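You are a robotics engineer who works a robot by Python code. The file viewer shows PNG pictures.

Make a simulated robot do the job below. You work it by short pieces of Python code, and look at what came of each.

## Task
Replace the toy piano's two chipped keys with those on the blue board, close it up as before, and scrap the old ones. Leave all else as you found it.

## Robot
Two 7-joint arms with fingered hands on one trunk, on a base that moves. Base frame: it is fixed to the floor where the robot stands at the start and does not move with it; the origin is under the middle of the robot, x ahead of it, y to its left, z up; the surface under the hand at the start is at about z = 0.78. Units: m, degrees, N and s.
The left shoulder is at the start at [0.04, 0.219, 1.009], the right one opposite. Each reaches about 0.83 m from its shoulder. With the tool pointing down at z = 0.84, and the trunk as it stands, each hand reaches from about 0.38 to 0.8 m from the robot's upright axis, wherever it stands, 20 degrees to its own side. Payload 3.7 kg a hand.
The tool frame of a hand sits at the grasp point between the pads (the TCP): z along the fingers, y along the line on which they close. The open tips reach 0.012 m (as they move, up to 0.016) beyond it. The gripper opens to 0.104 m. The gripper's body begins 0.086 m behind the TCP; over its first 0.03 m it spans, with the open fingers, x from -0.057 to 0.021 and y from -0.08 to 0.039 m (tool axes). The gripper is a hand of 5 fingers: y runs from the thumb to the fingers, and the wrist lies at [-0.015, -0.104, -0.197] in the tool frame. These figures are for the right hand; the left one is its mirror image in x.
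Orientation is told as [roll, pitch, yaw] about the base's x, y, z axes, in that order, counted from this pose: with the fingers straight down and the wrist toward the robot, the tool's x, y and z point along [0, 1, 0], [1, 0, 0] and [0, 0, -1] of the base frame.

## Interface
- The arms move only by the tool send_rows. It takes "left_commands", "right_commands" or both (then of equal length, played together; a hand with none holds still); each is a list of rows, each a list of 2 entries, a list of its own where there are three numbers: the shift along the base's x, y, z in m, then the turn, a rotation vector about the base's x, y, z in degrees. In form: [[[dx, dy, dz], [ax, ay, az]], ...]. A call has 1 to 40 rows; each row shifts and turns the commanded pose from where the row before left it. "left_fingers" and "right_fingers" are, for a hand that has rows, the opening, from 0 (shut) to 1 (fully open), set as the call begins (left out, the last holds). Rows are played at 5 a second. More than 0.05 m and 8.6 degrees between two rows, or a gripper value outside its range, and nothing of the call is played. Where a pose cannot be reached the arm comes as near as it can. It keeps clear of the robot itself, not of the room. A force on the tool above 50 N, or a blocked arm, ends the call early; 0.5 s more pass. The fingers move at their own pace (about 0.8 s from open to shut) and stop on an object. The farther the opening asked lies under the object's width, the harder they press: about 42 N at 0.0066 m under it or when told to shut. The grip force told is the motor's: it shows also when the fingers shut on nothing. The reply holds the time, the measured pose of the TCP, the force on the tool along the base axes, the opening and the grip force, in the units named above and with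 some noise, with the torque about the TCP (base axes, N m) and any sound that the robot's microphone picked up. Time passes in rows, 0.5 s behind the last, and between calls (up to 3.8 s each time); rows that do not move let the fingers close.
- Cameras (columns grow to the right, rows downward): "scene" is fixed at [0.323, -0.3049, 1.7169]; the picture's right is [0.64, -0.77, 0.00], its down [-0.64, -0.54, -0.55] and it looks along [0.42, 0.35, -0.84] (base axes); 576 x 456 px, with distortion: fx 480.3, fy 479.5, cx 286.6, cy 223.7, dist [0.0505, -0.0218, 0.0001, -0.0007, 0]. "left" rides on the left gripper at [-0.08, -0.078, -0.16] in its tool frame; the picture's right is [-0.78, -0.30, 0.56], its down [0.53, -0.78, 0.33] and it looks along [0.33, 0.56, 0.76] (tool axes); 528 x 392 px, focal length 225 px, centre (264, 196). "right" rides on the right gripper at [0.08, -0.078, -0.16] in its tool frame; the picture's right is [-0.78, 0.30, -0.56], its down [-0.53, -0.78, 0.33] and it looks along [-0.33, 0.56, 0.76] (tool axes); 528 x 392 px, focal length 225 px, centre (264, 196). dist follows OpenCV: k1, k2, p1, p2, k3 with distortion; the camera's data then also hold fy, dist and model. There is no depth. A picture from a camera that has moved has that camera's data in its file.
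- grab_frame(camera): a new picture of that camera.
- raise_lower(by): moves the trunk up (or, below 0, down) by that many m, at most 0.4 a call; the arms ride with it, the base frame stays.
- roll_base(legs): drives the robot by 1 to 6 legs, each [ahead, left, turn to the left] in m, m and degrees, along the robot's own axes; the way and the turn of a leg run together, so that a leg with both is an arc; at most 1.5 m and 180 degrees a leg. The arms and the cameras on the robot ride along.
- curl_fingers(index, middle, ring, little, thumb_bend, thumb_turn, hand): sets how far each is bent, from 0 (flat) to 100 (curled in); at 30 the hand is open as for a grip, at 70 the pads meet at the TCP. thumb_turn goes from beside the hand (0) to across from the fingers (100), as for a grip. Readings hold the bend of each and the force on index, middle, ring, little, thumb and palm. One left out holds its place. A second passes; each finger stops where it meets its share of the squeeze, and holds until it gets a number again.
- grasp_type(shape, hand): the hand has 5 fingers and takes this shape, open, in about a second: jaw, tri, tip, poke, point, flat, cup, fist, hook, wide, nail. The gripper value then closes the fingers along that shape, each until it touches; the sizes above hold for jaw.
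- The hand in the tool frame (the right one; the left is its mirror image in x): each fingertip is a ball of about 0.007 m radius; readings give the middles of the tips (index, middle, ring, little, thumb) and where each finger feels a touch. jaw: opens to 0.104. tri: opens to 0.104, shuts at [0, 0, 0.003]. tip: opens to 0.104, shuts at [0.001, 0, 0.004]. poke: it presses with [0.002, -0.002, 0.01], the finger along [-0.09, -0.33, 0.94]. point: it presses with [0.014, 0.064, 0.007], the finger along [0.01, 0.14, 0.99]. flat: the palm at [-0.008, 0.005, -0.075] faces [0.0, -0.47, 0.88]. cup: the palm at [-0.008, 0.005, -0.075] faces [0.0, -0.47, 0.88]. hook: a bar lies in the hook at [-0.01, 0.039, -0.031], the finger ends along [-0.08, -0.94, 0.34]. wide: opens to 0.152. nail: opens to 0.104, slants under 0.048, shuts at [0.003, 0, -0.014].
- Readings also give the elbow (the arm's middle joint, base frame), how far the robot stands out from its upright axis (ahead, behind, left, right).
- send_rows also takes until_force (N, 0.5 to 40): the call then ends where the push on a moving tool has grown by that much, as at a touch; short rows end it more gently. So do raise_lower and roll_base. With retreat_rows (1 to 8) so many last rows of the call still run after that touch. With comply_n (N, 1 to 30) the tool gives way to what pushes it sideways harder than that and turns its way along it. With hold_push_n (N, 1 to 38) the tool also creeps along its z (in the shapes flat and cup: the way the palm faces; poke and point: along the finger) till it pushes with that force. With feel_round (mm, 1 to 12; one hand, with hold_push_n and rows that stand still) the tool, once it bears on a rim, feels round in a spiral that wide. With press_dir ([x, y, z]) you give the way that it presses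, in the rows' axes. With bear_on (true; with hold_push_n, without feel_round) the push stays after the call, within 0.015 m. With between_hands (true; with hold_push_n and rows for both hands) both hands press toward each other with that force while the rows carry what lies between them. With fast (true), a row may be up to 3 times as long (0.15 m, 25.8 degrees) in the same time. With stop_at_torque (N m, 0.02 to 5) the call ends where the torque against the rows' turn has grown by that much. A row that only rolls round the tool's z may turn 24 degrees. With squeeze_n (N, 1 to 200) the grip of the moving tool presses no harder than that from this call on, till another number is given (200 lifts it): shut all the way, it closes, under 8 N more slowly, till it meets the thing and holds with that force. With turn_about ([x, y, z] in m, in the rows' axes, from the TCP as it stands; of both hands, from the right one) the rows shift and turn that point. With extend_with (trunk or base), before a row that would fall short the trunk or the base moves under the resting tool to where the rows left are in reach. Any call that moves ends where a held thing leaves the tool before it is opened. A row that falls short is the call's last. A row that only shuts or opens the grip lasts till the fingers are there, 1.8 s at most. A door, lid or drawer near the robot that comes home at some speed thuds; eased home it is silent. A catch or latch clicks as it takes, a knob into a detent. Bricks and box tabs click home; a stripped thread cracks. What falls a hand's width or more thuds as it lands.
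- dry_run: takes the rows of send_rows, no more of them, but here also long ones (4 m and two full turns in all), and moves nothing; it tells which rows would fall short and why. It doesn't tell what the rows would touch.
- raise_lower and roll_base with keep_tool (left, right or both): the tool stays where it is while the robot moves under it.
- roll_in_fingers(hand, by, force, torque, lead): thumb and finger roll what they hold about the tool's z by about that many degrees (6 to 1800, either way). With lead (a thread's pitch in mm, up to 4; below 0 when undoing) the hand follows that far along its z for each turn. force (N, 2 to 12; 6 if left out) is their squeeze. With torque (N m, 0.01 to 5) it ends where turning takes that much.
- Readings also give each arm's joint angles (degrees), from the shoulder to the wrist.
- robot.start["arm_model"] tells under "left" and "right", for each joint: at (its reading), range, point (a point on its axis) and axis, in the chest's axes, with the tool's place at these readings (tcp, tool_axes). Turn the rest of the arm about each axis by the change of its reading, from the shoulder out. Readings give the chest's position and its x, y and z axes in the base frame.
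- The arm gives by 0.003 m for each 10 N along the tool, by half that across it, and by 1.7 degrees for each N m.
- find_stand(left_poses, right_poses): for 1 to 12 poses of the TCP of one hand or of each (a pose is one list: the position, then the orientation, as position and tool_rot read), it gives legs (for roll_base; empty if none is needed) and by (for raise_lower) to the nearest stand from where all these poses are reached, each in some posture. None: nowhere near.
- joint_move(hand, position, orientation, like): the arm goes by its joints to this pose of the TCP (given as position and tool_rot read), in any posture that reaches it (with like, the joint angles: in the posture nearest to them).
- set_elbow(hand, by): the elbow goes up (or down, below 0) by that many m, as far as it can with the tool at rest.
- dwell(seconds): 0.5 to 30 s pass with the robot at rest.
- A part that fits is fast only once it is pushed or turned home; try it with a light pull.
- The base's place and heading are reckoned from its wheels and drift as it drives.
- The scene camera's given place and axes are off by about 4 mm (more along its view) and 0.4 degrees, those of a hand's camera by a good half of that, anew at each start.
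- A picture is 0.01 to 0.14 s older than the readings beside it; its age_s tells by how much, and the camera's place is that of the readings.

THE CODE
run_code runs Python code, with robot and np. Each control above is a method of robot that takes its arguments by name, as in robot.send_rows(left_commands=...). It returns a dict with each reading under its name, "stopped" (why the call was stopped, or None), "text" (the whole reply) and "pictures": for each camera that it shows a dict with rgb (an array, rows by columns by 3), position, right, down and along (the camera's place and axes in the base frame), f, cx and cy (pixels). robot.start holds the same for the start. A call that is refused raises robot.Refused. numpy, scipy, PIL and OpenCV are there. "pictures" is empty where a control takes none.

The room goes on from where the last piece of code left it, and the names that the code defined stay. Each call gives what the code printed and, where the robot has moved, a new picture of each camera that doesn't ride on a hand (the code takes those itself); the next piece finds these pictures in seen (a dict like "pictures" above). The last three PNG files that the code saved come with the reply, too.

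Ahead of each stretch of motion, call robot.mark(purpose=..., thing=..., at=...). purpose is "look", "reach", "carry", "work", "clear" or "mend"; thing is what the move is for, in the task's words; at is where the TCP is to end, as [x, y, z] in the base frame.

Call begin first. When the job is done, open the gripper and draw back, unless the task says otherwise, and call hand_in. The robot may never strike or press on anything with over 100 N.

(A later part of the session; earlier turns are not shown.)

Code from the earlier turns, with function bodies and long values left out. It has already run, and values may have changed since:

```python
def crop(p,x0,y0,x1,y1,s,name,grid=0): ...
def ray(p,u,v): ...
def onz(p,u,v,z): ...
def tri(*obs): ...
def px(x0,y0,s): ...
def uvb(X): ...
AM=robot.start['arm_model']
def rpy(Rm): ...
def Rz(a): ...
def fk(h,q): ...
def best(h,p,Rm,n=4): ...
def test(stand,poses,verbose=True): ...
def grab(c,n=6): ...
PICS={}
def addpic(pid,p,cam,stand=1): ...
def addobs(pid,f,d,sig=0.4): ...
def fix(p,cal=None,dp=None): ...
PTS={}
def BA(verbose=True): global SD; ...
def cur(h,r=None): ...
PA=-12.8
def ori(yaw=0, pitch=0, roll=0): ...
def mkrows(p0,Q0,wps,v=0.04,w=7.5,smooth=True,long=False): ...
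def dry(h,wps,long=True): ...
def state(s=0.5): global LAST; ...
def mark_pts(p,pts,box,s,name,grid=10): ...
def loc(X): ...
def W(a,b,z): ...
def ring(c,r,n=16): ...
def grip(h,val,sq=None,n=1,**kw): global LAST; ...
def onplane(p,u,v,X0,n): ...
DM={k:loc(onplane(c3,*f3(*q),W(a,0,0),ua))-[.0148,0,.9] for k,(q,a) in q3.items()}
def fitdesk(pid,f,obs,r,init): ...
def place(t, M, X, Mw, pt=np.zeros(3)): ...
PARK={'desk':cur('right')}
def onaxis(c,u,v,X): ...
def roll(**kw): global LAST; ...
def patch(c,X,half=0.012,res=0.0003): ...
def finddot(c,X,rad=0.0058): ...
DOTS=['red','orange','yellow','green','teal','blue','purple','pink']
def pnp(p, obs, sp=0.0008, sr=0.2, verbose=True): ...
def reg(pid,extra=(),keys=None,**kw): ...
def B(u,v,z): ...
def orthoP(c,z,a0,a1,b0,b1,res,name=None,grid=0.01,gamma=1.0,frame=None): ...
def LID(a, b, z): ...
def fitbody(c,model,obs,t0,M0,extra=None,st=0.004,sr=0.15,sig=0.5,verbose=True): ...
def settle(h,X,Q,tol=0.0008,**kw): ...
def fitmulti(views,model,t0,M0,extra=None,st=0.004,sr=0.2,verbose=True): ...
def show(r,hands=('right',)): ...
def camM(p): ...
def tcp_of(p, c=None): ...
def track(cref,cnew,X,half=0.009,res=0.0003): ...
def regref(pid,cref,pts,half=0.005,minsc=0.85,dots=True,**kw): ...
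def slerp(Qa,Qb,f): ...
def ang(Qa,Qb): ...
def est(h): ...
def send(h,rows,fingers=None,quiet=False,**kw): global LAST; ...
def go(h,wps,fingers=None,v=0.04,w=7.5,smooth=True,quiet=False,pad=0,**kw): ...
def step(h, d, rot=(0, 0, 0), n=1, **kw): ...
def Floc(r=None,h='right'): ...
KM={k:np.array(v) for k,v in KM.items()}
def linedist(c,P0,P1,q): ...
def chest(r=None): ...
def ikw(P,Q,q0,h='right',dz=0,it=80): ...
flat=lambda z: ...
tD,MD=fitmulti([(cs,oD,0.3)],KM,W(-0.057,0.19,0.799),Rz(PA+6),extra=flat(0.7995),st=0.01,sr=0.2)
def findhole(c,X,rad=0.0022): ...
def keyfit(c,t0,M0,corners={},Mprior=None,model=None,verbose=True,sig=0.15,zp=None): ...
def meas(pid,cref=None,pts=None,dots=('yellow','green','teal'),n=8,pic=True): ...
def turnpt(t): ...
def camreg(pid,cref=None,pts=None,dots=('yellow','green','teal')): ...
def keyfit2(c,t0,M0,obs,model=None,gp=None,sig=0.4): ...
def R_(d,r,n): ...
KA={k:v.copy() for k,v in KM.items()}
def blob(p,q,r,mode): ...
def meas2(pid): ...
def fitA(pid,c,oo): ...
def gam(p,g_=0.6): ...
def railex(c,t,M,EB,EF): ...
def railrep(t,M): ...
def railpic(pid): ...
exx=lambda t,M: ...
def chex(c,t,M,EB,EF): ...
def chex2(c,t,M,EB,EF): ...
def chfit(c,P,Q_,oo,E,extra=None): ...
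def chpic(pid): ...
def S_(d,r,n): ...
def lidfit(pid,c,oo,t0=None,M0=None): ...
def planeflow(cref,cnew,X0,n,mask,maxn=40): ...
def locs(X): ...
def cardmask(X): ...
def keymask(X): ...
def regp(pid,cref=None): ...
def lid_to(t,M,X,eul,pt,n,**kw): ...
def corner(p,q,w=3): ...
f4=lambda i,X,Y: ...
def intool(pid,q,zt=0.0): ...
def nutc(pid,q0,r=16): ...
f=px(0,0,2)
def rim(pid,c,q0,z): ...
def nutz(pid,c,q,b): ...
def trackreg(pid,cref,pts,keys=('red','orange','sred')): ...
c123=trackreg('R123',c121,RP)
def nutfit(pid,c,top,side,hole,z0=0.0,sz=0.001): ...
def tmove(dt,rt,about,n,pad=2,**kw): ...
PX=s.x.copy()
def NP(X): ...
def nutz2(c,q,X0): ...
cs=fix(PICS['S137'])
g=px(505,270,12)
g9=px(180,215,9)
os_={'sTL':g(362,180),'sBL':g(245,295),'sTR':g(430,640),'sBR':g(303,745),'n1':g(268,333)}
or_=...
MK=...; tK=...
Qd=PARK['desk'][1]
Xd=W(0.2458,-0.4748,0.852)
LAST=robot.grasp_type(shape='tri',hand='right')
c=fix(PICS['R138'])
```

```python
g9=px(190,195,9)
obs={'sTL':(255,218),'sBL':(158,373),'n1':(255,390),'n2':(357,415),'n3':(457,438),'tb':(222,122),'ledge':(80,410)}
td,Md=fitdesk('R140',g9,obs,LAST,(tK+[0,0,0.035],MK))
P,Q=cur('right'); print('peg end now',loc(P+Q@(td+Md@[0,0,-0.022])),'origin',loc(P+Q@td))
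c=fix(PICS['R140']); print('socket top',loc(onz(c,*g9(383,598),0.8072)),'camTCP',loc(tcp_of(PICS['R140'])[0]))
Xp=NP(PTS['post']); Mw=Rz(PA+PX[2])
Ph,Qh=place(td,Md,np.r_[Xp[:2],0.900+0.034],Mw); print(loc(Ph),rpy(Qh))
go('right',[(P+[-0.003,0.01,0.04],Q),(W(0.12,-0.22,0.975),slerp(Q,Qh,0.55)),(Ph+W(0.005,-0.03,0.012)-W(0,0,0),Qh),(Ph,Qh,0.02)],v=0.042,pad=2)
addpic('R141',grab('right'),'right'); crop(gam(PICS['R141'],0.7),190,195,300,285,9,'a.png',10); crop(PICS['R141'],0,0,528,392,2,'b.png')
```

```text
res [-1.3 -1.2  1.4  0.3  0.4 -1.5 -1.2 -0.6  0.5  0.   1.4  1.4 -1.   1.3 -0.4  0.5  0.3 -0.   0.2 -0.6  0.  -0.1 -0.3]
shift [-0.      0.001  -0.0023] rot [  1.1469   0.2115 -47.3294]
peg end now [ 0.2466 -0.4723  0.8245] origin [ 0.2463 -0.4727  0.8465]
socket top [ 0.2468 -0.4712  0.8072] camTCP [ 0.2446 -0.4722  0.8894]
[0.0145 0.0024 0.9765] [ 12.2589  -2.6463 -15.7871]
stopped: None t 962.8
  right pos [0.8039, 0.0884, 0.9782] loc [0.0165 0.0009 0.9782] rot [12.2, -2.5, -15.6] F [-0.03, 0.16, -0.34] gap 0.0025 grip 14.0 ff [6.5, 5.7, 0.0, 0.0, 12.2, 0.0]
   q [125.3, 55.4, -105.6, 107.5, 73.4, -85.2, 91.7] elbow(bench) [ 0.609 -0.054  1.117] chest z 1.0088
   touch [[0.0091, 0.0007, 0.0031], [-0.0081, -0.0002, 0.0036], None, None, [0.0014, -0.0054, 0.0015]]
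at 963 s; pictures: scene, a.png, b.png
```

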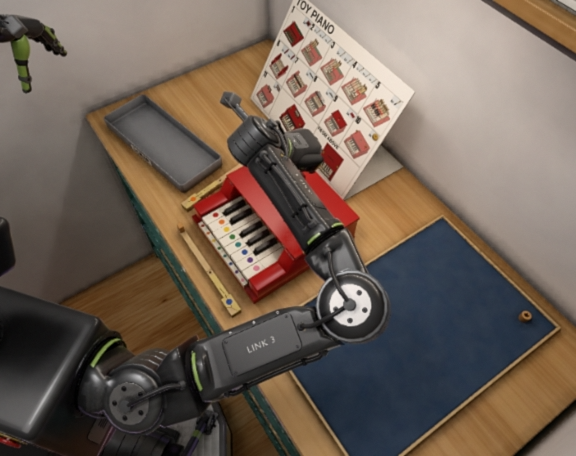

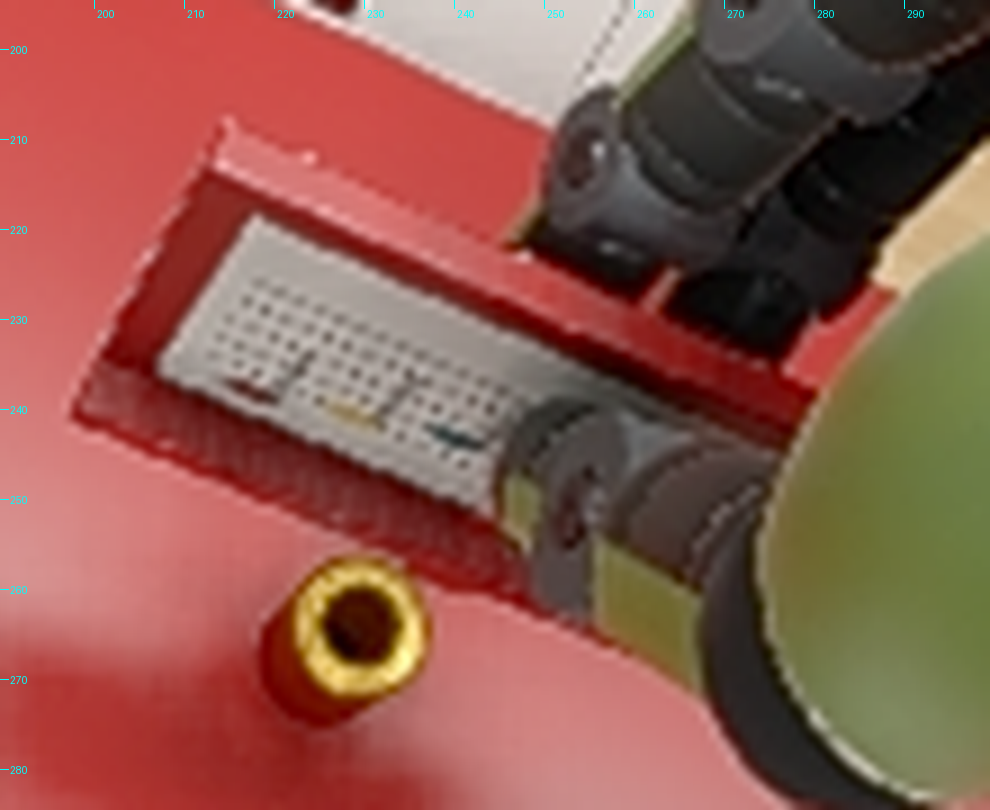

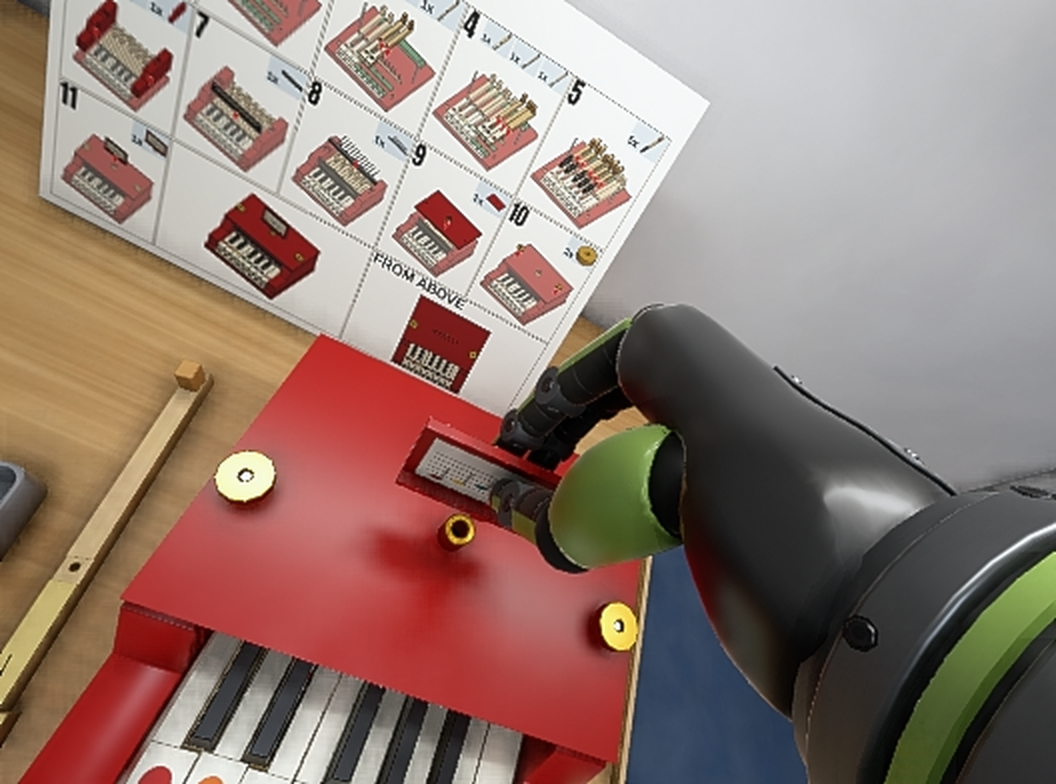

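```python
ex=[(NP(PTS['lidFL']),f(121,599),0.5),(NP(PTS['lidFR']),f(615,763),0.5),(NP(PTS['lidBL']),f(321,334),0.5),(NP(PTS['post']),g9(362,626),0.25),(NP(W(0,0.1124,0.889)),f(246,475),0.4),(NP(W(0.0003,-0.1125,0.889)),f(619,626),0.4)]
c141=pnp(PICS['R141'],ex); P,Q=tcp_of(PICS['R141'],c141); print('cam tcp',loc(P),rpy(Q))
post=onz(c141,*g9(362,626),0.893); print('post',loc(post),loc(Xp))
# way 1: socket
P39,Q39=tcp_of(PICS['R139']); P40,Q40=tcp_of(PICS['R140']); c=fix(PICS['R140'])
for zs in (0.806,0.8072,0.8085):
    so=onz(c,*g9(383,598),zs); 
    pe=Q40.T@(so+[0,0,(P40-P39)[2]]-P40)+Q40.T@np.array([0,0,-0.012]); print(zs,'peg end by socket',loc(P+Q@pe), 'xy drift',loc(P40)-loc(P39))
# way 2: model fit
obs={'sTL':(255,212),'sBL':(157,372),'n1':(253,389),'n2':(356,414),'n3':(456,437),'tb':(226,118),'ledge':(78,408)}
tch=LAST['right_touch']
tt,MM=fitmulti([(c141,{k:np.array(g9(*v)) for k,v in obs.items()},0.4)],DM,P+Q@td,Q@Md,st=0.003,sr=0.03)
print('peg end by fit',loc(tt+MM@[0,0,-0.019]))
```

```text
pnp n=6 dpos [0.2 0.7 0.7] drot [ 0.04 -0.03 -0.03] err [0.9 0.6 0.3 0.4 0.4 0.5]
cam tcp [0.0148 0.0012 0.9781] [ 12.133   -2.5168 -15.5197]
post [0.0124 0.0024 0.893 ] [0.0121 0.0028 0.893 ]
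0.806 peg end by socket [0.0161 0.0019 0.9181] xy drift [-0.0003  0.0017  0.0355]
0.8072 peg end by socket [0.0157 0.0021 0.9192] xy drift [-0.0003  0.0017  0.0355]
0.8085 peg end by socket [0.0153 0.0024 0.9205] xy drift [-0.0003  0.0017  0.0355]
res/sig [-1.  -0.8  1.2 -0.   0.6 -1.6 -1.2 -0.3  0.6  0.6  0.8  0.9 -1.2  1.1  1.1 -0.3  0.2  0.1  0.1 -0.4] 
 origin [0.0157 0.0014 0.9362] rot [ 0.02  0.33 -1.7 ] sd [0.7 0.4 1.8] [0.5 0.6 0.7]
peg end by fit [0.0155 0.0014 0.9172]
at 963 s; pictures: none, as the robot has not moved
```

```python
print('cmd-meas',loc(est('right')[0])-loc(cur('right')[0]))
send('right',S_([-0.0030,0.0006,-0.017],[0,0,0.4],5)+[[[0,0,0],[0,0,0]]])
addpic('R142',grab('right'),'right')
def regnp(pid,cref,pts):
    c0=fix(PICS[pid]); ex=[]
    for X in pts:
        q,sc=track(cref,c0,X,0.012)
        if q is not None and sc>0.8: ex.append((X,q,0.3))
    return pnp(PICS[pid],ex)
NPTS=[NP(PTS['lidFL']),NP(PTS['lidFR']),NP(PTS['lidBL']),NP(W(0,0.1124,0.889)),NP(W(0.0003,-0.1125,0.889))]
c142=regnp('R142',c141,NPTS); P2,Q2=tcp_of(PICS['R142'],c142); pegT=Q.T@(W(0.0156,0.0016,0.9172)-P)
print('cam tcp',loc(P2),'peg end',loc(P2+Q2@pegT))
mark_pts(gam(c142,0.7),[post,post-[0,0,0.018],P2+Q2@pegT],(190,195,300,285),9,'a.png')
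```

```text
cmd-meas [-0.0015  0.0011 -0.0012]
stopped: None t 964.1
  right pos [0.8, 0.091, 0.9619] loc [0.0121 0.0026 0.9619] rot [12.2, -2.4, -15.0] F [0.3, -0.7, 0.2] gap 0.0025 grip 13.9 ff [6.5, 5.7, 0.1, 0.0, 12.3, 0.0]
   q [123.7, 56.1, -106.0, 109.6, 71.8, -84.2, 93.4] elbow(bench) [ 0.613 -0.055  1.112] chest z 1.0088
   touch [[0.009, 0.0006, 0.003], [-0.0092, 0.0004, 0.0031], None, None, [0.0005, -0.0047, 0.0019]]
pnp n=4 dpos [ 1.2 -0.1 -0.2] drot [0.12 0.11 0.04] err [0.3 0.2 0.2 0.1]
cam tcp [0.0107 0.0028 0.9616] peg end [0.0115 0.0032 0.9007]
at 964 s; pictures: scene, a.png
```

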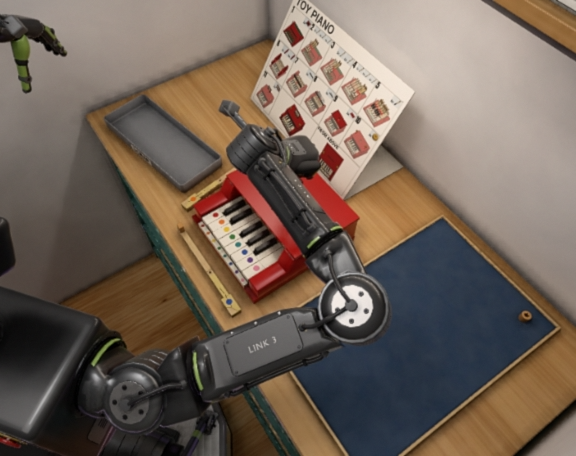

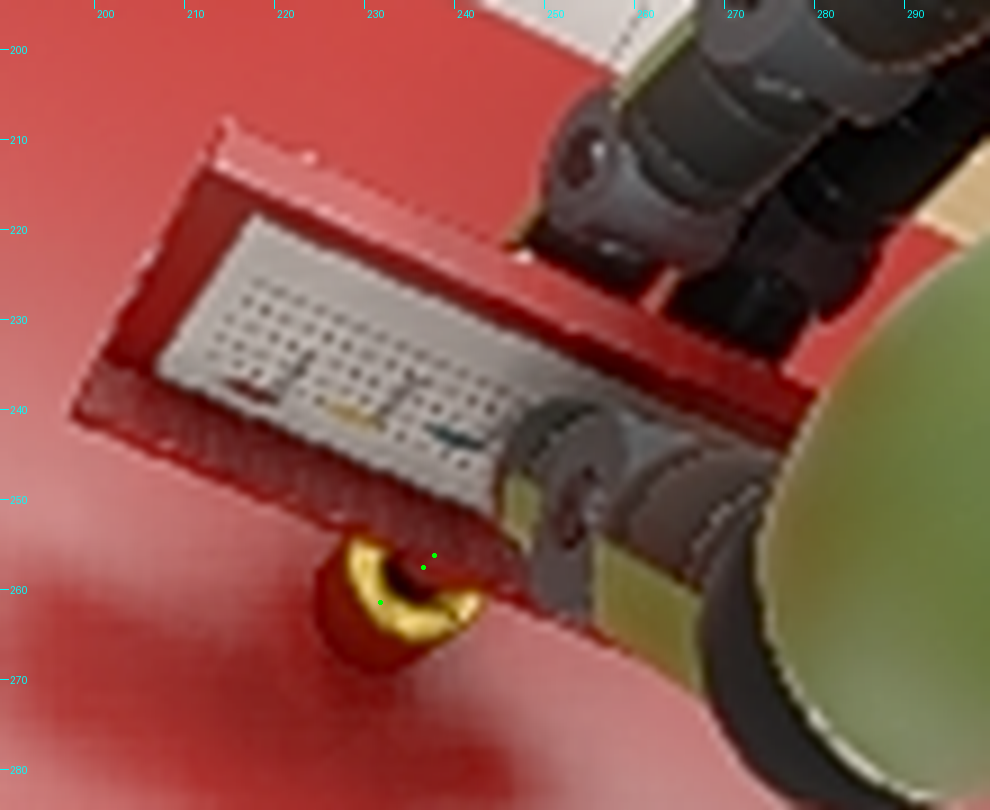

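```python
send('right',R_([0.0007,-0.0006,-0.003],[0,0,0],2)+R_([0,0,-0.020],[0,0,0],12)+[[[0,0,0],[0,0,0]]],until_force=6); print(Floc(),LAST['right_torque'])
addpic('R143',grab('right'),'right')
c143=regnp('R143',c141,NPTS); P2,Q2=tcp_of(PICS['R143'],c143)
print('cam tcp',loc(P2),'peg end',loc(P2+Q2@pegT))
mark_pts(gam(c143,0.7),[post,post-[0,0,0.018]],(190,195,300,285),9,'a.png')
```

```text
stopped: None t 967.3
  right pos [0.8025, 0.0898, 0.9389] loc [0.0148 0.002  0.9389] rot [12.4, -2.7, -15.2] F [1.3, 0.0, 3.4] gap 0.0018 grip 14.3 ff [6.3, 6.4, 0.0, 0.0, 11.3, 0.1]
   q [121.2, 57.0, -106.7, 111.2, 69.0, -82.6, 95.2] elbow(bench) [ 0.615 -0.057  1.101] chest z 1.0089
   touch [[0.0092, 0.0, 0.0032], [-0.0095, -0.001, 0.0023], None, None, [0.0011, -0.005, 0.0018]]
   extra {'heard': 'snap'}
[1.27 0.29 3.4 ] [-0.01, 0.0, 0.0]
pnp n=4 dpos [ 0.9  0.3 -0. ] drot [-0.03 -0.05  0.06] err [0.7 0.3 0.7 0.2]
cam tcp [0.0122 0.0024 0.9403] peg end [0.0131 0.0029 0.8795]
at 967 s; pictures: scene, a.png
```

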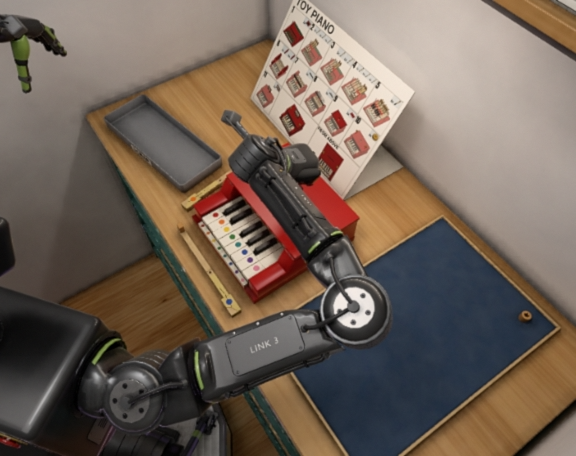

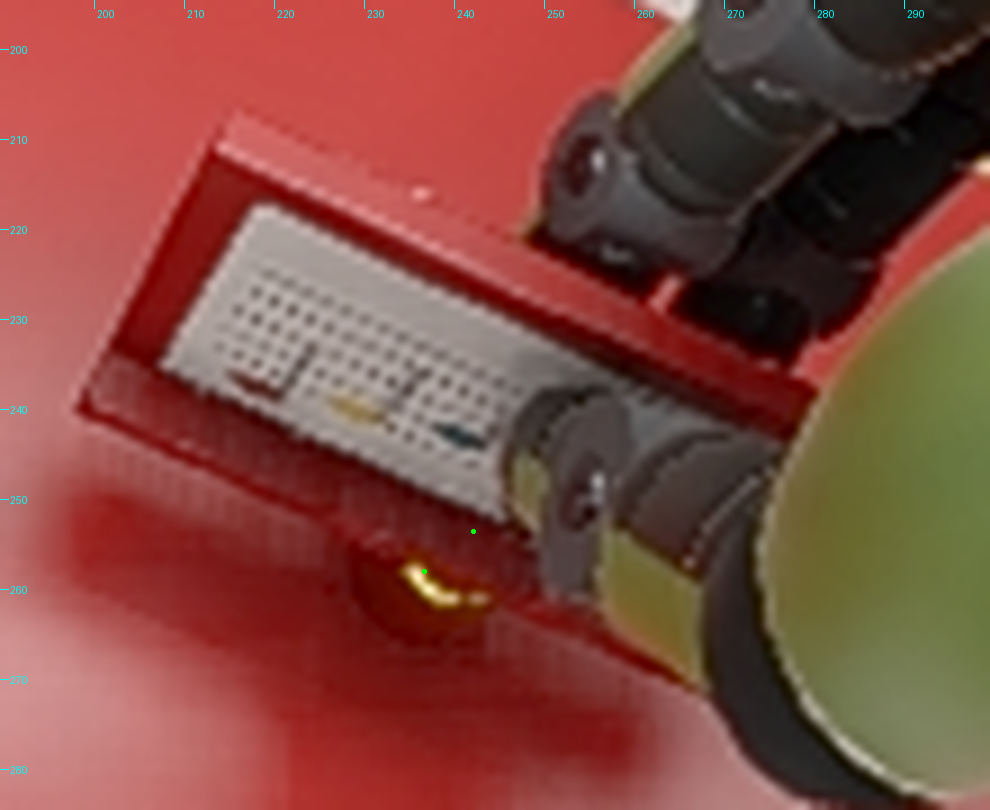

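```python
obs={'sTL':(258,201),'sBL':(160,368),'n1':(258,383),'n2':(358,408),'n3':(461,434),'tb':(232,110),'ledge':(80,403)}
tt,MM=fitmulti([(c143,{k:np.array(g9(*v)) for k,v in obs.items()},0.4)],DM,P2+Q2@td,Q2@Md,st=0.003,sr=0.03)
print('start desk top',loc(PTS['shTL']),loc(PTS['shTR']),' now',loc(tt+MM@DM['sTL']),loc(tt+MM@DM['sTR']))
cs=fix(PICS['S137']); crop(PICS['S137'],80,80,300,330,4.5,'a.png',10)
print(KM,KA); print(loc(tD),uvb(tD),MD)
for k in ('L0','L1'): print(k,tcp_of(PICS[k]))
addpic('L143',grab('left'),'left'); crop(PICS['L143'],0,0,528,392,2,'b.png')
```

```text
res/sig [-0.5 -0.3  1.2 -0.2  0.1 -1.3 -0.7  0.1  0.3  0.2  0.5  0.5 -0.9  1.1  1.1 -0.3  0.5  0.1  0.3 -0.6] 
 origin [0.0131 0.0026 0.8993] rot [-0.02  0.68 -1.65] sd [0.7 0.4 1.8] [0.4 0.6 0.7]
start desk top [0.0122 0.0391 0.9503] [ 0.0113 -0.0404  0.9502]  now [0.0123 0.0423 0.9466] [ 0.01   -0.037   0.9465]
{'dot': array([-0.0814,  0.    ,  0.    ]), 'hole': array([0, 0, 0]), 'hfl': array([-0.1094,  0.0113,  0.    ]), 'hfr': array([-0.1094, -0.0113,  0.    ]), 'hrl': array([-0.0675,  0.0114,  0.    ]), 'hrr': array([-0.0675, -0.0114,  0.    ]), 'hfrb': array([-0.11  , -0.0114, -0.0135]), 'hrrb': array([-0.068 , -0.0114, -0.0135]), 'ham': array([0.1275, 0.    , 0.0212]), 'wl': array([-0.0076,  0.0063,  0.    ]), 'wr': array([-0.0076, -0.0063,  0.    ]), 'nl': array([-0.0675,  0.0063,  0.    ]), 'nr': array([-0.0675, -0.0063,  0.    ])} {'dot': array([-0.0814,  0.0018,  0.    ]), 'hole': array([0, 0, 0]), 'hfl': array([-0.1094,  0.0131,  0.    ]), 'hfr': array([-0.1094, -0.0095,  0.    ]), 'hrl': array([-0.0675,  0.0132,  0.    ]), 'hrr': array([-0.0675, -0.0096,  0.    ]), 'hfrb': array([-0.11  , -0.0096, -0.0135]), 'hrrb': array([-0.068 , -0.0096, -0.0135]), 'ham': array([0.1275, 0.    , 0.0212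]), 'wl': array([-0.0076,  0.0063,  0.    ]), 'wr': array([-0.0076, -0.0063,  0.    ]), 'nl': array([-0.0675,  0.0063,  0.    ]), 'nr': array([-0.0675, -0.0063,  0.    ])}
[-0.0573  0.1857  0.7995] [0.673 0.475 0.799] [[ 0.9974  0.0714 -0.0003]
 [-0.0714  0.9974  0.0002]
 [ 0.0003 -0.0002  1.    ]]
L0 (array([0.5443, 0.2506, 1.0573]), array([[-0.    ,  1.    , -0.0017],
       [ 1.    , -0.    , -0.0017],
       [-0.0017, -0.0017, -1.    ]]))
L1 (array([0.6163, 0.5877, 1.0583]), array([[-0.3815,  0.9244, -0.0022],
       [ 0.9243,  0.3815, -0.005 ],
       [-0.0038, -0.004 , -1.    ]]))
at 967 s; pictures: a.png, b.png
```

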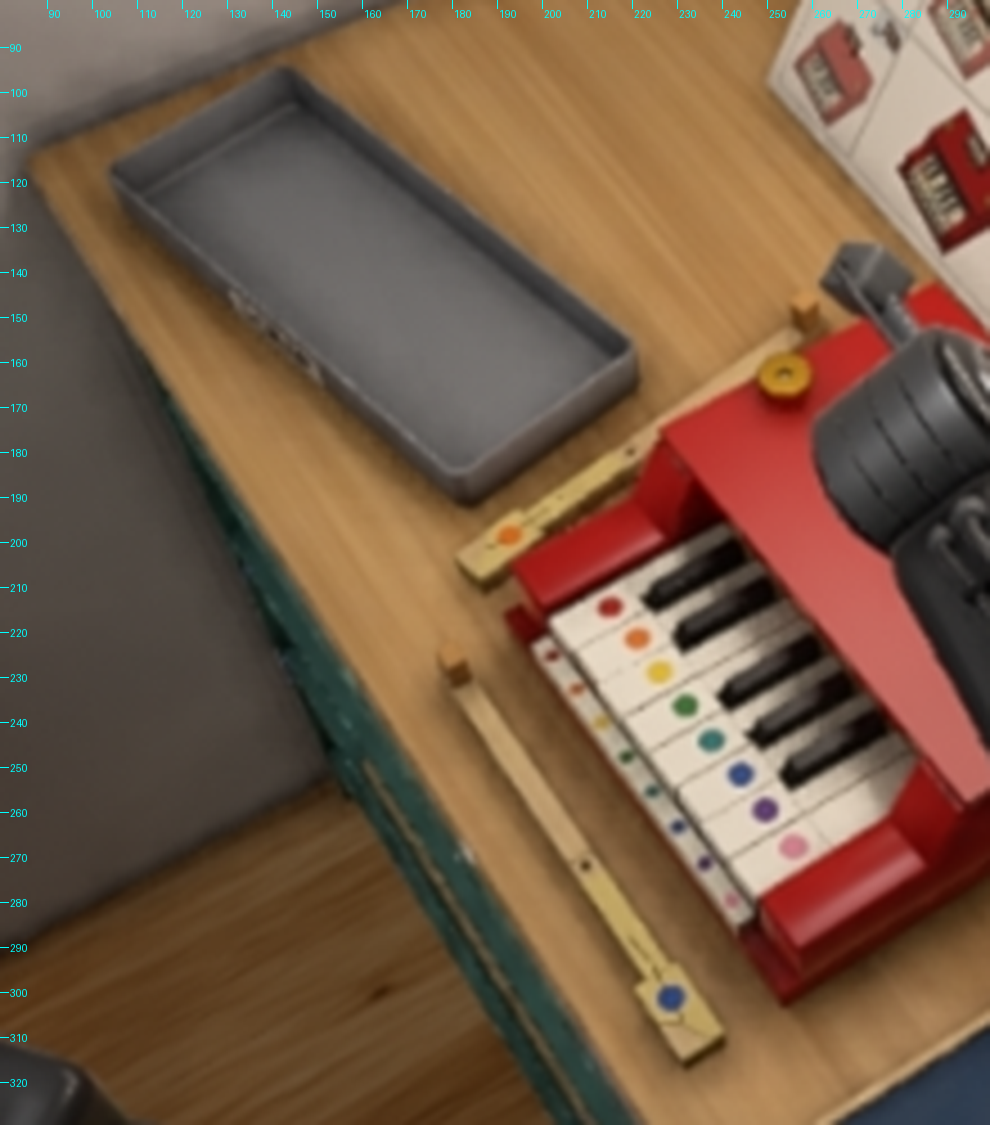

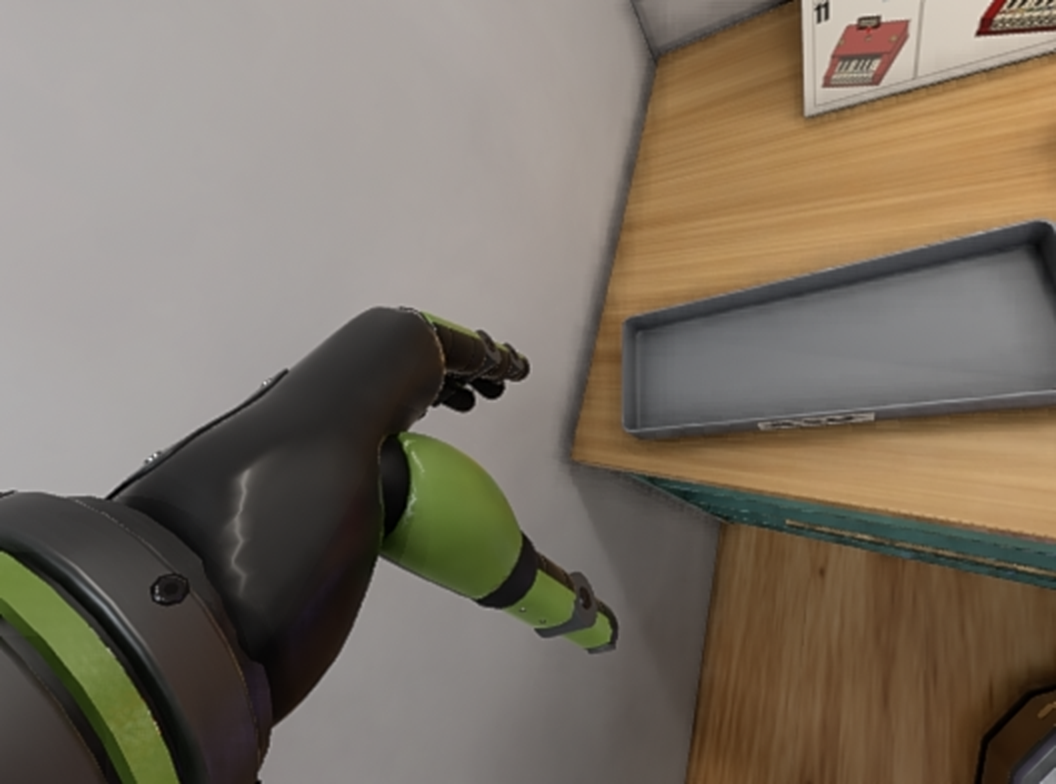

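```python
p,Q=cur('right')
Xr=B(0.60,-0.02,1.0)
q0=np.array(LAST['right_joint angles']); cp,CR=chest()
q,e,m,el=ikw(Xr,ori(0),q0); print(np.round(q),e,m,uvb(el))
robot.mark(purpose='clear',thing='music desk',at=[float(x) for x in Xr])
grip('right',0.30)
go('right',[(p+[0,0,0.045],Q,0.02),(p+[-0.03,-0.07,0.065],slerp(Q,ori(0),0.4)),(Xr,ori(0))],v=0.04,pad=1)
addpic('S144',grab('scene'),'scene'); addpic('R144',grab('right'),'right'); cs=fix(PICS['S144'])
mark_pts(cs,[NP(PTS[k]) for k in ['lidFL','lidFR','lidBL','lidBR','shTL','shTR','shBL','shBR','nutL','nutR']+DOTS],(170,120,390,330),5,'a.png'); crop(PICS['R144'],0,0,528,392,2,'b.png')
```

```text
[ 74. 129. -31. 136. 102. -89.  51.] 1.1661629952034265e-16 7.727023471387184 [ 0.345 -0.261  1.079]
stopped: None t 968.6
  right pos [0.8016, 0.0897, 0.9374] loc [0.0139 0.0017 0.9374] rot [12.2, -2.4, -15.0] F [0.58, -0.28, 1.25] gap 0.0317 grip 0.0 ff [0.0, 0.1, 0.1, 0.0, 0.1, 0.0]
   q [121.1, 57.1, -106.8, 111.3, 69.0, -82.6, 95.3] elbow(bench) [ 0.615 -0.057  1.101] chest z 1.0088
   tips [[0.0097, 0.0236, 0.0044], [-0.0088, 0.0234, 0.0032], [-0.0257, -0.0072, -0.0556], [-0.0359, -0.0078, -0.0623], [-0.0008, -0.0228, 0.0031]]
stopped: None t 973.4
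  right pos [0.5734, -0.1725, 0.9979] loc [-0.1505 -0.3046  0.9979] rot [0.0, -0.2, -12.7] F [-0.2, -0.3, 0.7] gap 0.0318 grip 0.1 ff [0.0, 0.0, 0.0, 0.0, 0.0, 0.0]
   q [98.9, 110.7, -42.4, 136.4, 96.2, -111.5, 55.4] elbow(bench) [ 0.435 -0.251  1.005] chest z 1.0071
at 973 s; pictures: scene, a.png, b.png
```

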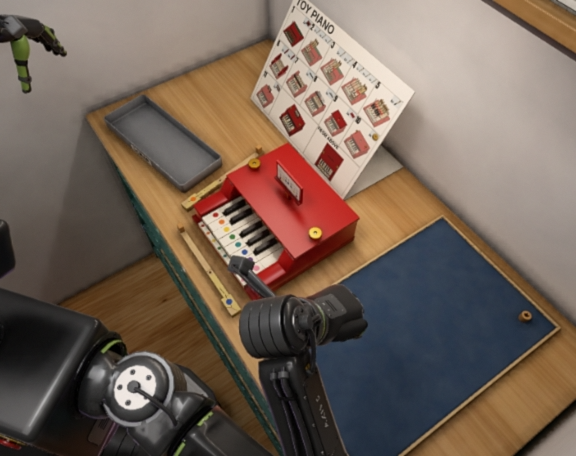

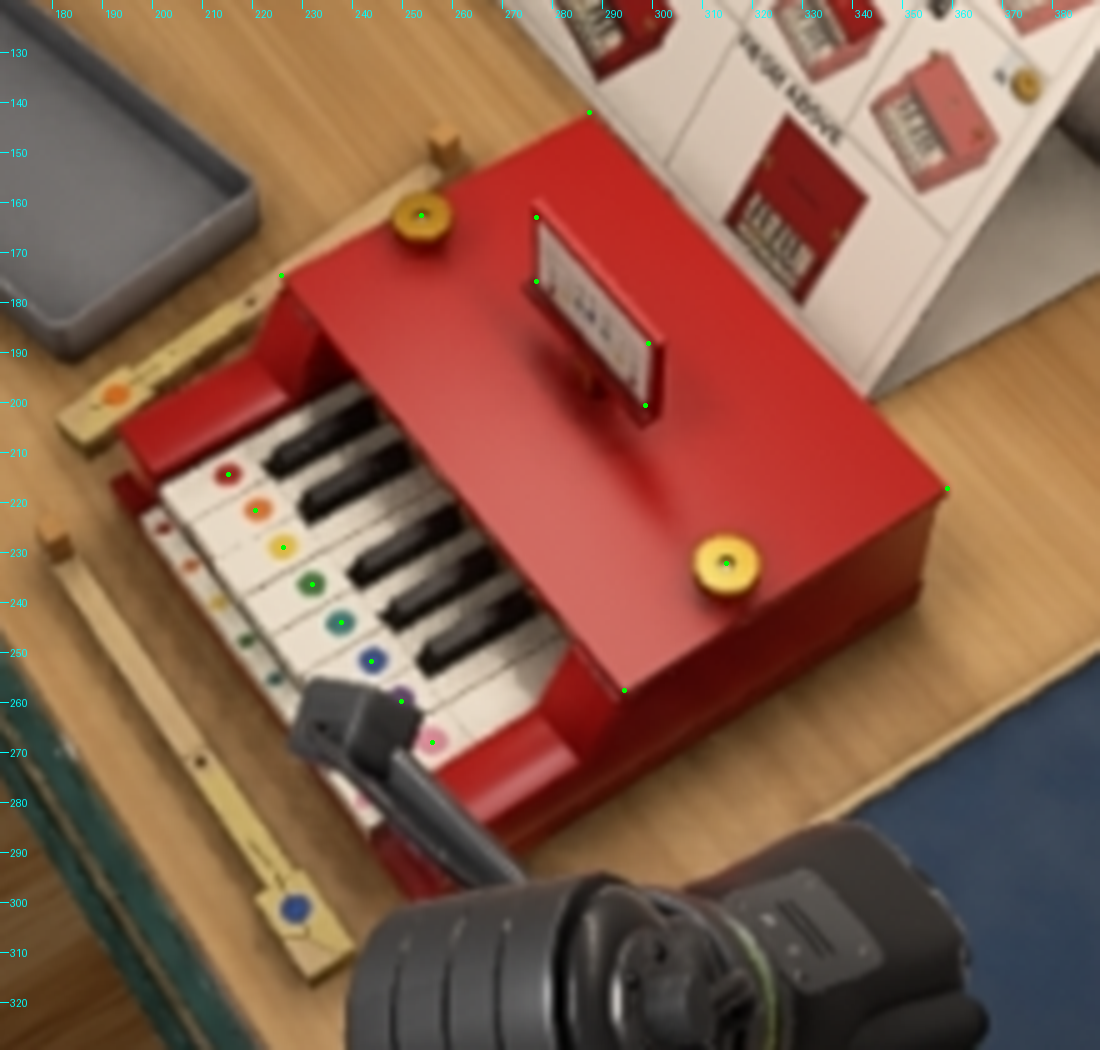

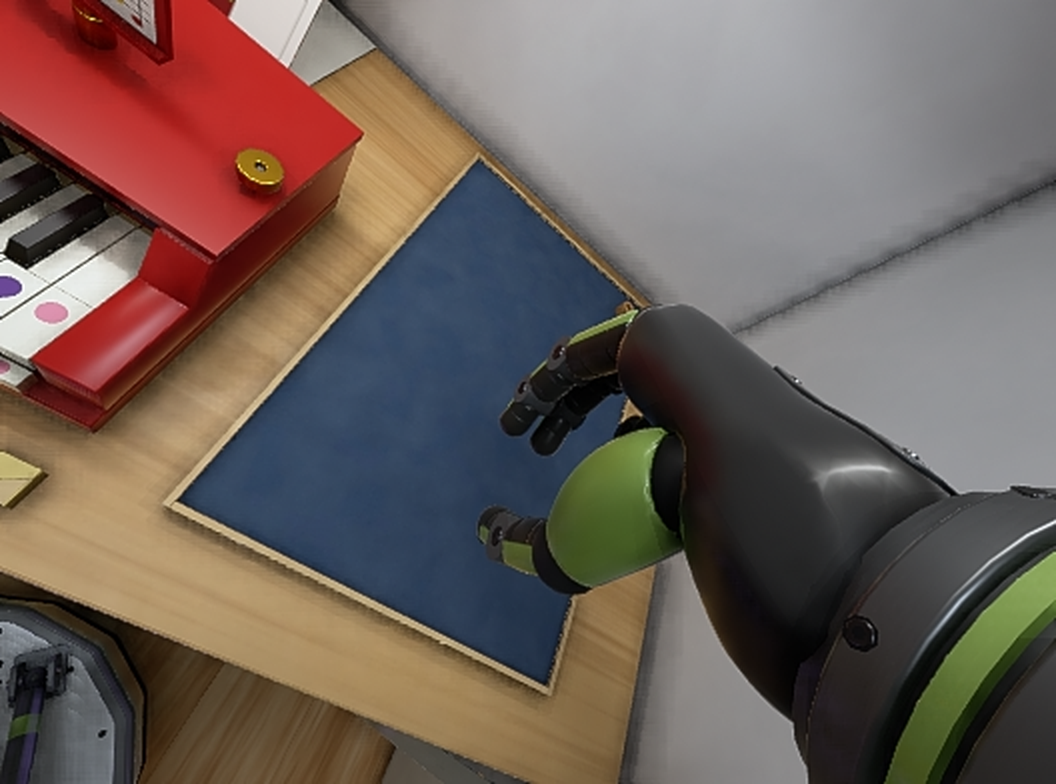

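```python
g5=px(170,120,5)
hole=onz(cs,*blob(PICS['S144'],g5(201,762),2,'dark'),0.7995); dotB=onz(cs,*g5(296,908),0.7995); hamB=onz(cs,*g5(52,530),0.8207)
print('blue',uvb(hole),uvb(dotB),uvb(hamB))
dB=(hamB-dotB); dB[2]=0; dB/=np.linalg.norm(dB); print('blue dir bench',np.degrees(np.arctan2(dB[1],dB[0]))+15)
hO=onz(c123,*f(305,396),0.7995); dO_=onz(c123,*f(106,436),0.7995); hamO=onz(c123,*f(503,347),0.8207); print('orange',uvb(hO),uvb(dO_),uvb(hamO), uvb(onz(cs,*g5(116,394),0.7995)))
dO=(hamO-dO_); dO[2]=0; dO/=np.linalg.norm(dO); print('orange dir bench',np.degrees(np.arctan2(dO[1],dO[0]))+15)
g45=px(80,80,4.5); cL=fix(PICS['L143']); cS=fix(PICS['S137'])
TR={}
for k,qs,ql,qr in (('nearback',(638,348),(1050,219),(366,304)),('nearfront',(458,472),None,(72,339)),('farback',(283,65),(623,318),None),('farfront',(107,172),(625,432),None)):
    ob=[(cS,*g45(*qs))]+([(cL,*f(*ql))] if ql else [])+([(c123,*f(*qr))] if qr else [])
    X,e=tri(*ob); TR[k]=X; print(k,uvb(X),e)
# outline of the fingers
for nm,q in (('idxPIP',(556,345)),('idxDIP',(520,385)),('idxtip',(500,415)),('idxMCP',(640,310))):
    c=fix(PICS['R144']); P,Q=tcp_of(PICS['R144']); d=Q.T@ray(c,*f(*q)); o=Q.T@(c['position']-P); print(nm,(o+d*(0.011-o[0])/d[0]).round(3))
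ql=np.array(LAST['left_joint angles']); cp,CR=chest(); print(ql,uvb(np.array(LAST['left_position'])))
def oB(y,p=0,r=0): return ori(y-15-PA,p,r)
for nm,X,y in (('blue',hole+0.015*dB,0),('blue up',hole+0.015*dB+[0,0,0.08],0),('tray',B(0.62,0.67,0.81),11),('trayup',B(0.62,0.67,0.88),11),('or',hO+0.015*dO,-79),('or up',hO+0.015*dO+[0,0,0.1],-79),('or+',hO+0.015*dO,101),('tray-169',B(0.62,0.67,0.81),-169)):
    q,e,m,el=ikw(X,oB(y),ql,'left'); print(nm,np.round(q),np.round(e,3),np.round(m,1),uvb(el))
```

```text
blue [0.529 0.271 0.8  ] [0.528 0.19  0.8  ] [0.529 0.397 0.821]
blue dir bench 89.74149492223614
orange [0.672 0.476 0.8  ] [0.594 0.463 0.8  ] [0.792 0.496 0.821] [0.593 0.462 0.8  ]
orange dir bench 9.537684130336515
nearback [0.707 0.524 0.814] [array([-0.3, -0.5]), array([-0.7,  0.3]), array([0.1, 0.8])]
nearfront [0.586 0.499 0.817] [array([0.1, 0. ]), array([-0.2, -0.1])]
farback [0.647 0.834 0.812] [array([ 0.3, -0.6]), array([0.6, 1.4])]
farfront [0.525 0.81  0.81 ] [array([ 0., -0.]), array([0. , 0.1])]
idxPIP [ 0.011  0.064 -0.011]
idxDIP [0.011 0.049 0.013]
idxtip [0.011 0.034 0.022]
idxMCP [ 0.011  0.049 -0.067]
[ 100.5   42.5  -56.7   86.7   69.5 -102.7   36.3] [0.444 0.727 1.058]
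blue [ 91.   1. -93. 112.  54. -78.  79.] 0.0 24.2 [0.323 0.576 1.012]
blue up [106.   2. -89. 111.  69. -75.  77.] 0.0 24.8 [0.312 0.571 1.095]
tray [ 78.  24. -68.  69.  64. -65.  15.] 0.0 47.3 [0.226 0.662 0.956]
trayup [ 87.  24. -70.  67.  70. -70.  15.] 0.0 44.6 [0.232 0.663 0.999]
or [ 84. -13. -60.  18.  95. -89. -87.] 0.029 10.1 [0.358 0.51  0.987]
or up [ 93. -13. -58.  18.  97. -96. -81.] 0.034 10.3 [0.357 0.51  1.037]
or+ [ 89. -22. -81.   3.  44. -97. 101.] 0.183 1.0 [0.374 0.459 1.005]
tray-169 [  91.  -12.  -69.    5.   59. -111.  164.] 0.077 3.4 [0.357 0.513 1.022]
at 973 s; pictures: none, as the robot has not moved
```

```python
for s in (0.03,0.05,0.065):
  for r in (10,15,20,25):
    for pt in (0,-6):
        q,e,m,el=ikw(hO+s*dO,oB(-80.5,pt,r),ql,'left'); q2,e2,m2,el2=ikw(hO+s*dO+[0,0,0.09],oB(-80.5,pt,r),q,'left')
        print(s,r,pt,np.round(q),np.round(e,4),np.round(m,1),uvb(el),np.round(e2,4),round(q2[3]))
print(uvb(cp),uvb(cp+CR@np.array(AM['left']['point'][1])))
for nm,q in (('tip',(480,532)),('dip',(506,572)),('mid',(535,577)),('base',(590,591))):
    c=fix(PICS['R144']); P,Q=tcp_of(PICS['R144']); d=Q.T@ray(c,*f(*q)); o=Q.T@(c['position']-P); print(nm,[(o+d*(x-o[0])/d[0]).round(3) for x in (0.004,0.009)])
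```

```text
0.03 10 0 [  88.  -19.  -57.    3.   94.  -84. -101.] 0.0159 1.1 [0.369 0.478 1.007] 0.0192 3
0.03 10 -6 [  86.  -17.  -54.    3.   97.  -85. -103.] 0.0185 1.0 [0.366 0.488 1.002] 0.0204 3
0.03 15 0 [  86.  -17.  -55.    8.   93.  -81. -102.] 0.0017 5.5 [0.366 0.489 1.001] 0.0108 3
0.03 15 -6 [  83.  -14.  -51.   12.   94.  -82. -102.] 0.0046 9.3 [0.359 0.507 0.986] 0.019 3
0.03 20 0 [ 80.  -6. -62.  32.  96. -76. -93.] 0.0 16.7 [0.341 0.541 0.965] 0.0 28
0.03 20 -6 [ 79.  -6. -57.  29.  98. -77. -97.] 0.0 16.6 [0.341 0.541 0.959] 0.0 26
0.03 25 0 [ 77.  -1. -62.  44.  95. -71. -90.] 0.0 21.9 [0.324 0.564 0.948] 0.0 42
0.03 25 -6 [ 75.  -1. -58.  41.  97. -72. -93.] 0.0 22.0 [0.322 0.564 0.938] 0.0 40
0.05 10 0 [  87.  -19.  -58.    3.   95.  -83. -102.] 0.0318 1.0 [0.37  0.476 1.006] 0.0346 3
0.05 10 -6 [  86.  -18.  -55.    3.   98.  -83. -103.] 0.0342 1.0 [0.367 0.486 1.001] 0.0357 3
0.05 15 0 [  87.  -18.  -58.    6.   95.  -79. -103.] 0.0168 3.8 [0.368 0.484 1.002] 0.0196 6
0.05 15 -6 [ 82. -12. -55.  18.  96. -80. -99.] 0.0223 11.4 [0.354 0.516 0.976] 0.0238 18
0.05 20 0 [  84.  -15.  -54.   12.   91.  -77. -104.] 0.0045 7.5 [0.363 0.497 0.991] 0.0093 3
0.05 20 -6 [  82.  -12.  -51.   16.   93.  -77. -103.] 0.0084 10.6 [0.356 0.513 0.976] 0.0105 18
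0.05 25 0 [ 80.  -8. -60.  29.  95. -72. -98.] 0.0 15.0 [0.346 0.533 0.966] 0.0 25
0.05 25 -6 [  79.   -8.  -54.   25.   96.  -73. -102.] 0.0 14.5 [0.346 0.531 0.962] 0.0 23
0.065 10 0 [  87.  -20.  -58.    3.   95.  -81. -102.] 0.0439 1.0 [0.37  0.475 1.004] 0.0462 3
0.065 10 -6 [  86.  -18.  -55.    3.   98.  -82. -103.] 0.0462 1.0 [0.368 0.484 1.   ] 0.0473 3
0.065 15 0 [  87.  -19.  -57.    3.   95.  -79. -105.] 0.0309 1.0 [0.37  0.476 1.004] 0.0333 3
0.065 15 -6 [  85.  -16.  -55.    6.   98.  -78. -105.] 0.0294 4.2 [0.365 0.492 0.994] 0.0307 6
0.065 20 0 [  83.  -13.  -57.   18.   93.  -75. -100.] 0.0188 9.8 [0.358 0.508 0.98 ] 0.0212 18
0.065 20 -6 [  81.  -12.  -54.   18.   95.  -76. -102.] 0.0214 11.2 [0.354 0.515 0.973] 0.0224 18
0.065 25 0 [  85.  -17.  -52.    8.   92.  -73. -109.] 0.0031 5.8 [0.366 0.49  0.995] 0.0175 3
0.065 25 -6 [  82.  -13.  -50.   14.   93.  -74. -108.] 0.007 9.7 [0.358 0.509 0.977] 0.0118 3
[0.165 0.197 1.007] [0.063 0.394 1.008]
tip [array([ 0.004, -0.024,  0.011]), array([ 0.009, -0.028,  0.   ])]
dip [array([ 0.004, -0.041, -0.02 ]), array([ 0.009, -0.044, -0.029])]
mid [array([ 0.004, -0.043, -0.038]), array([ 0.009, -0.046, -0.045])]
base [array([ 0.004, -0.047, -0.064]), array([ 0.009, -0.049, -0.07 ])]
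at 973 s; pictures: none, as the robot has not moved
```

```python
print(robot.start['stands out'],LAST['stands out'])
def pose(X,Q): return [float(x) for x in X]+[float(x) for x in rpy(Q)]
ps=[pose(hO+0.06*dO,oB(-80.5,-6,10)),pose(hO+0.06*dO+[0,0,0.1],oB(-80.5,-6,10)),pose(B(0.61,0.71,0.81),oB(11,0,10)),pose(hole+0.015*dB,oB(0))]
o=robot.find_stand(left_poses=ps); print(o['text'])
crop(gam(PICS['S144'],0.6),0,250,330,456,3.3,'a.png',20)
crop(gam(PICS['R144'],0.6),0,270,260,392,4,'b.png',20)
crop(gam(PICS['S0'],0.7),0,0,576,456,2,'c.png',40)
```

```text
[0.62, 0.42, 0.501, 0.472] [0.619, 0.421, 0.499, 0.595]
legs: [[0.15, 0.15, 0.0], [0.0, 0.0, -30.0]]
by: 0.0
at 973 s; pictures: scene, a.png, b.png, c.png
```

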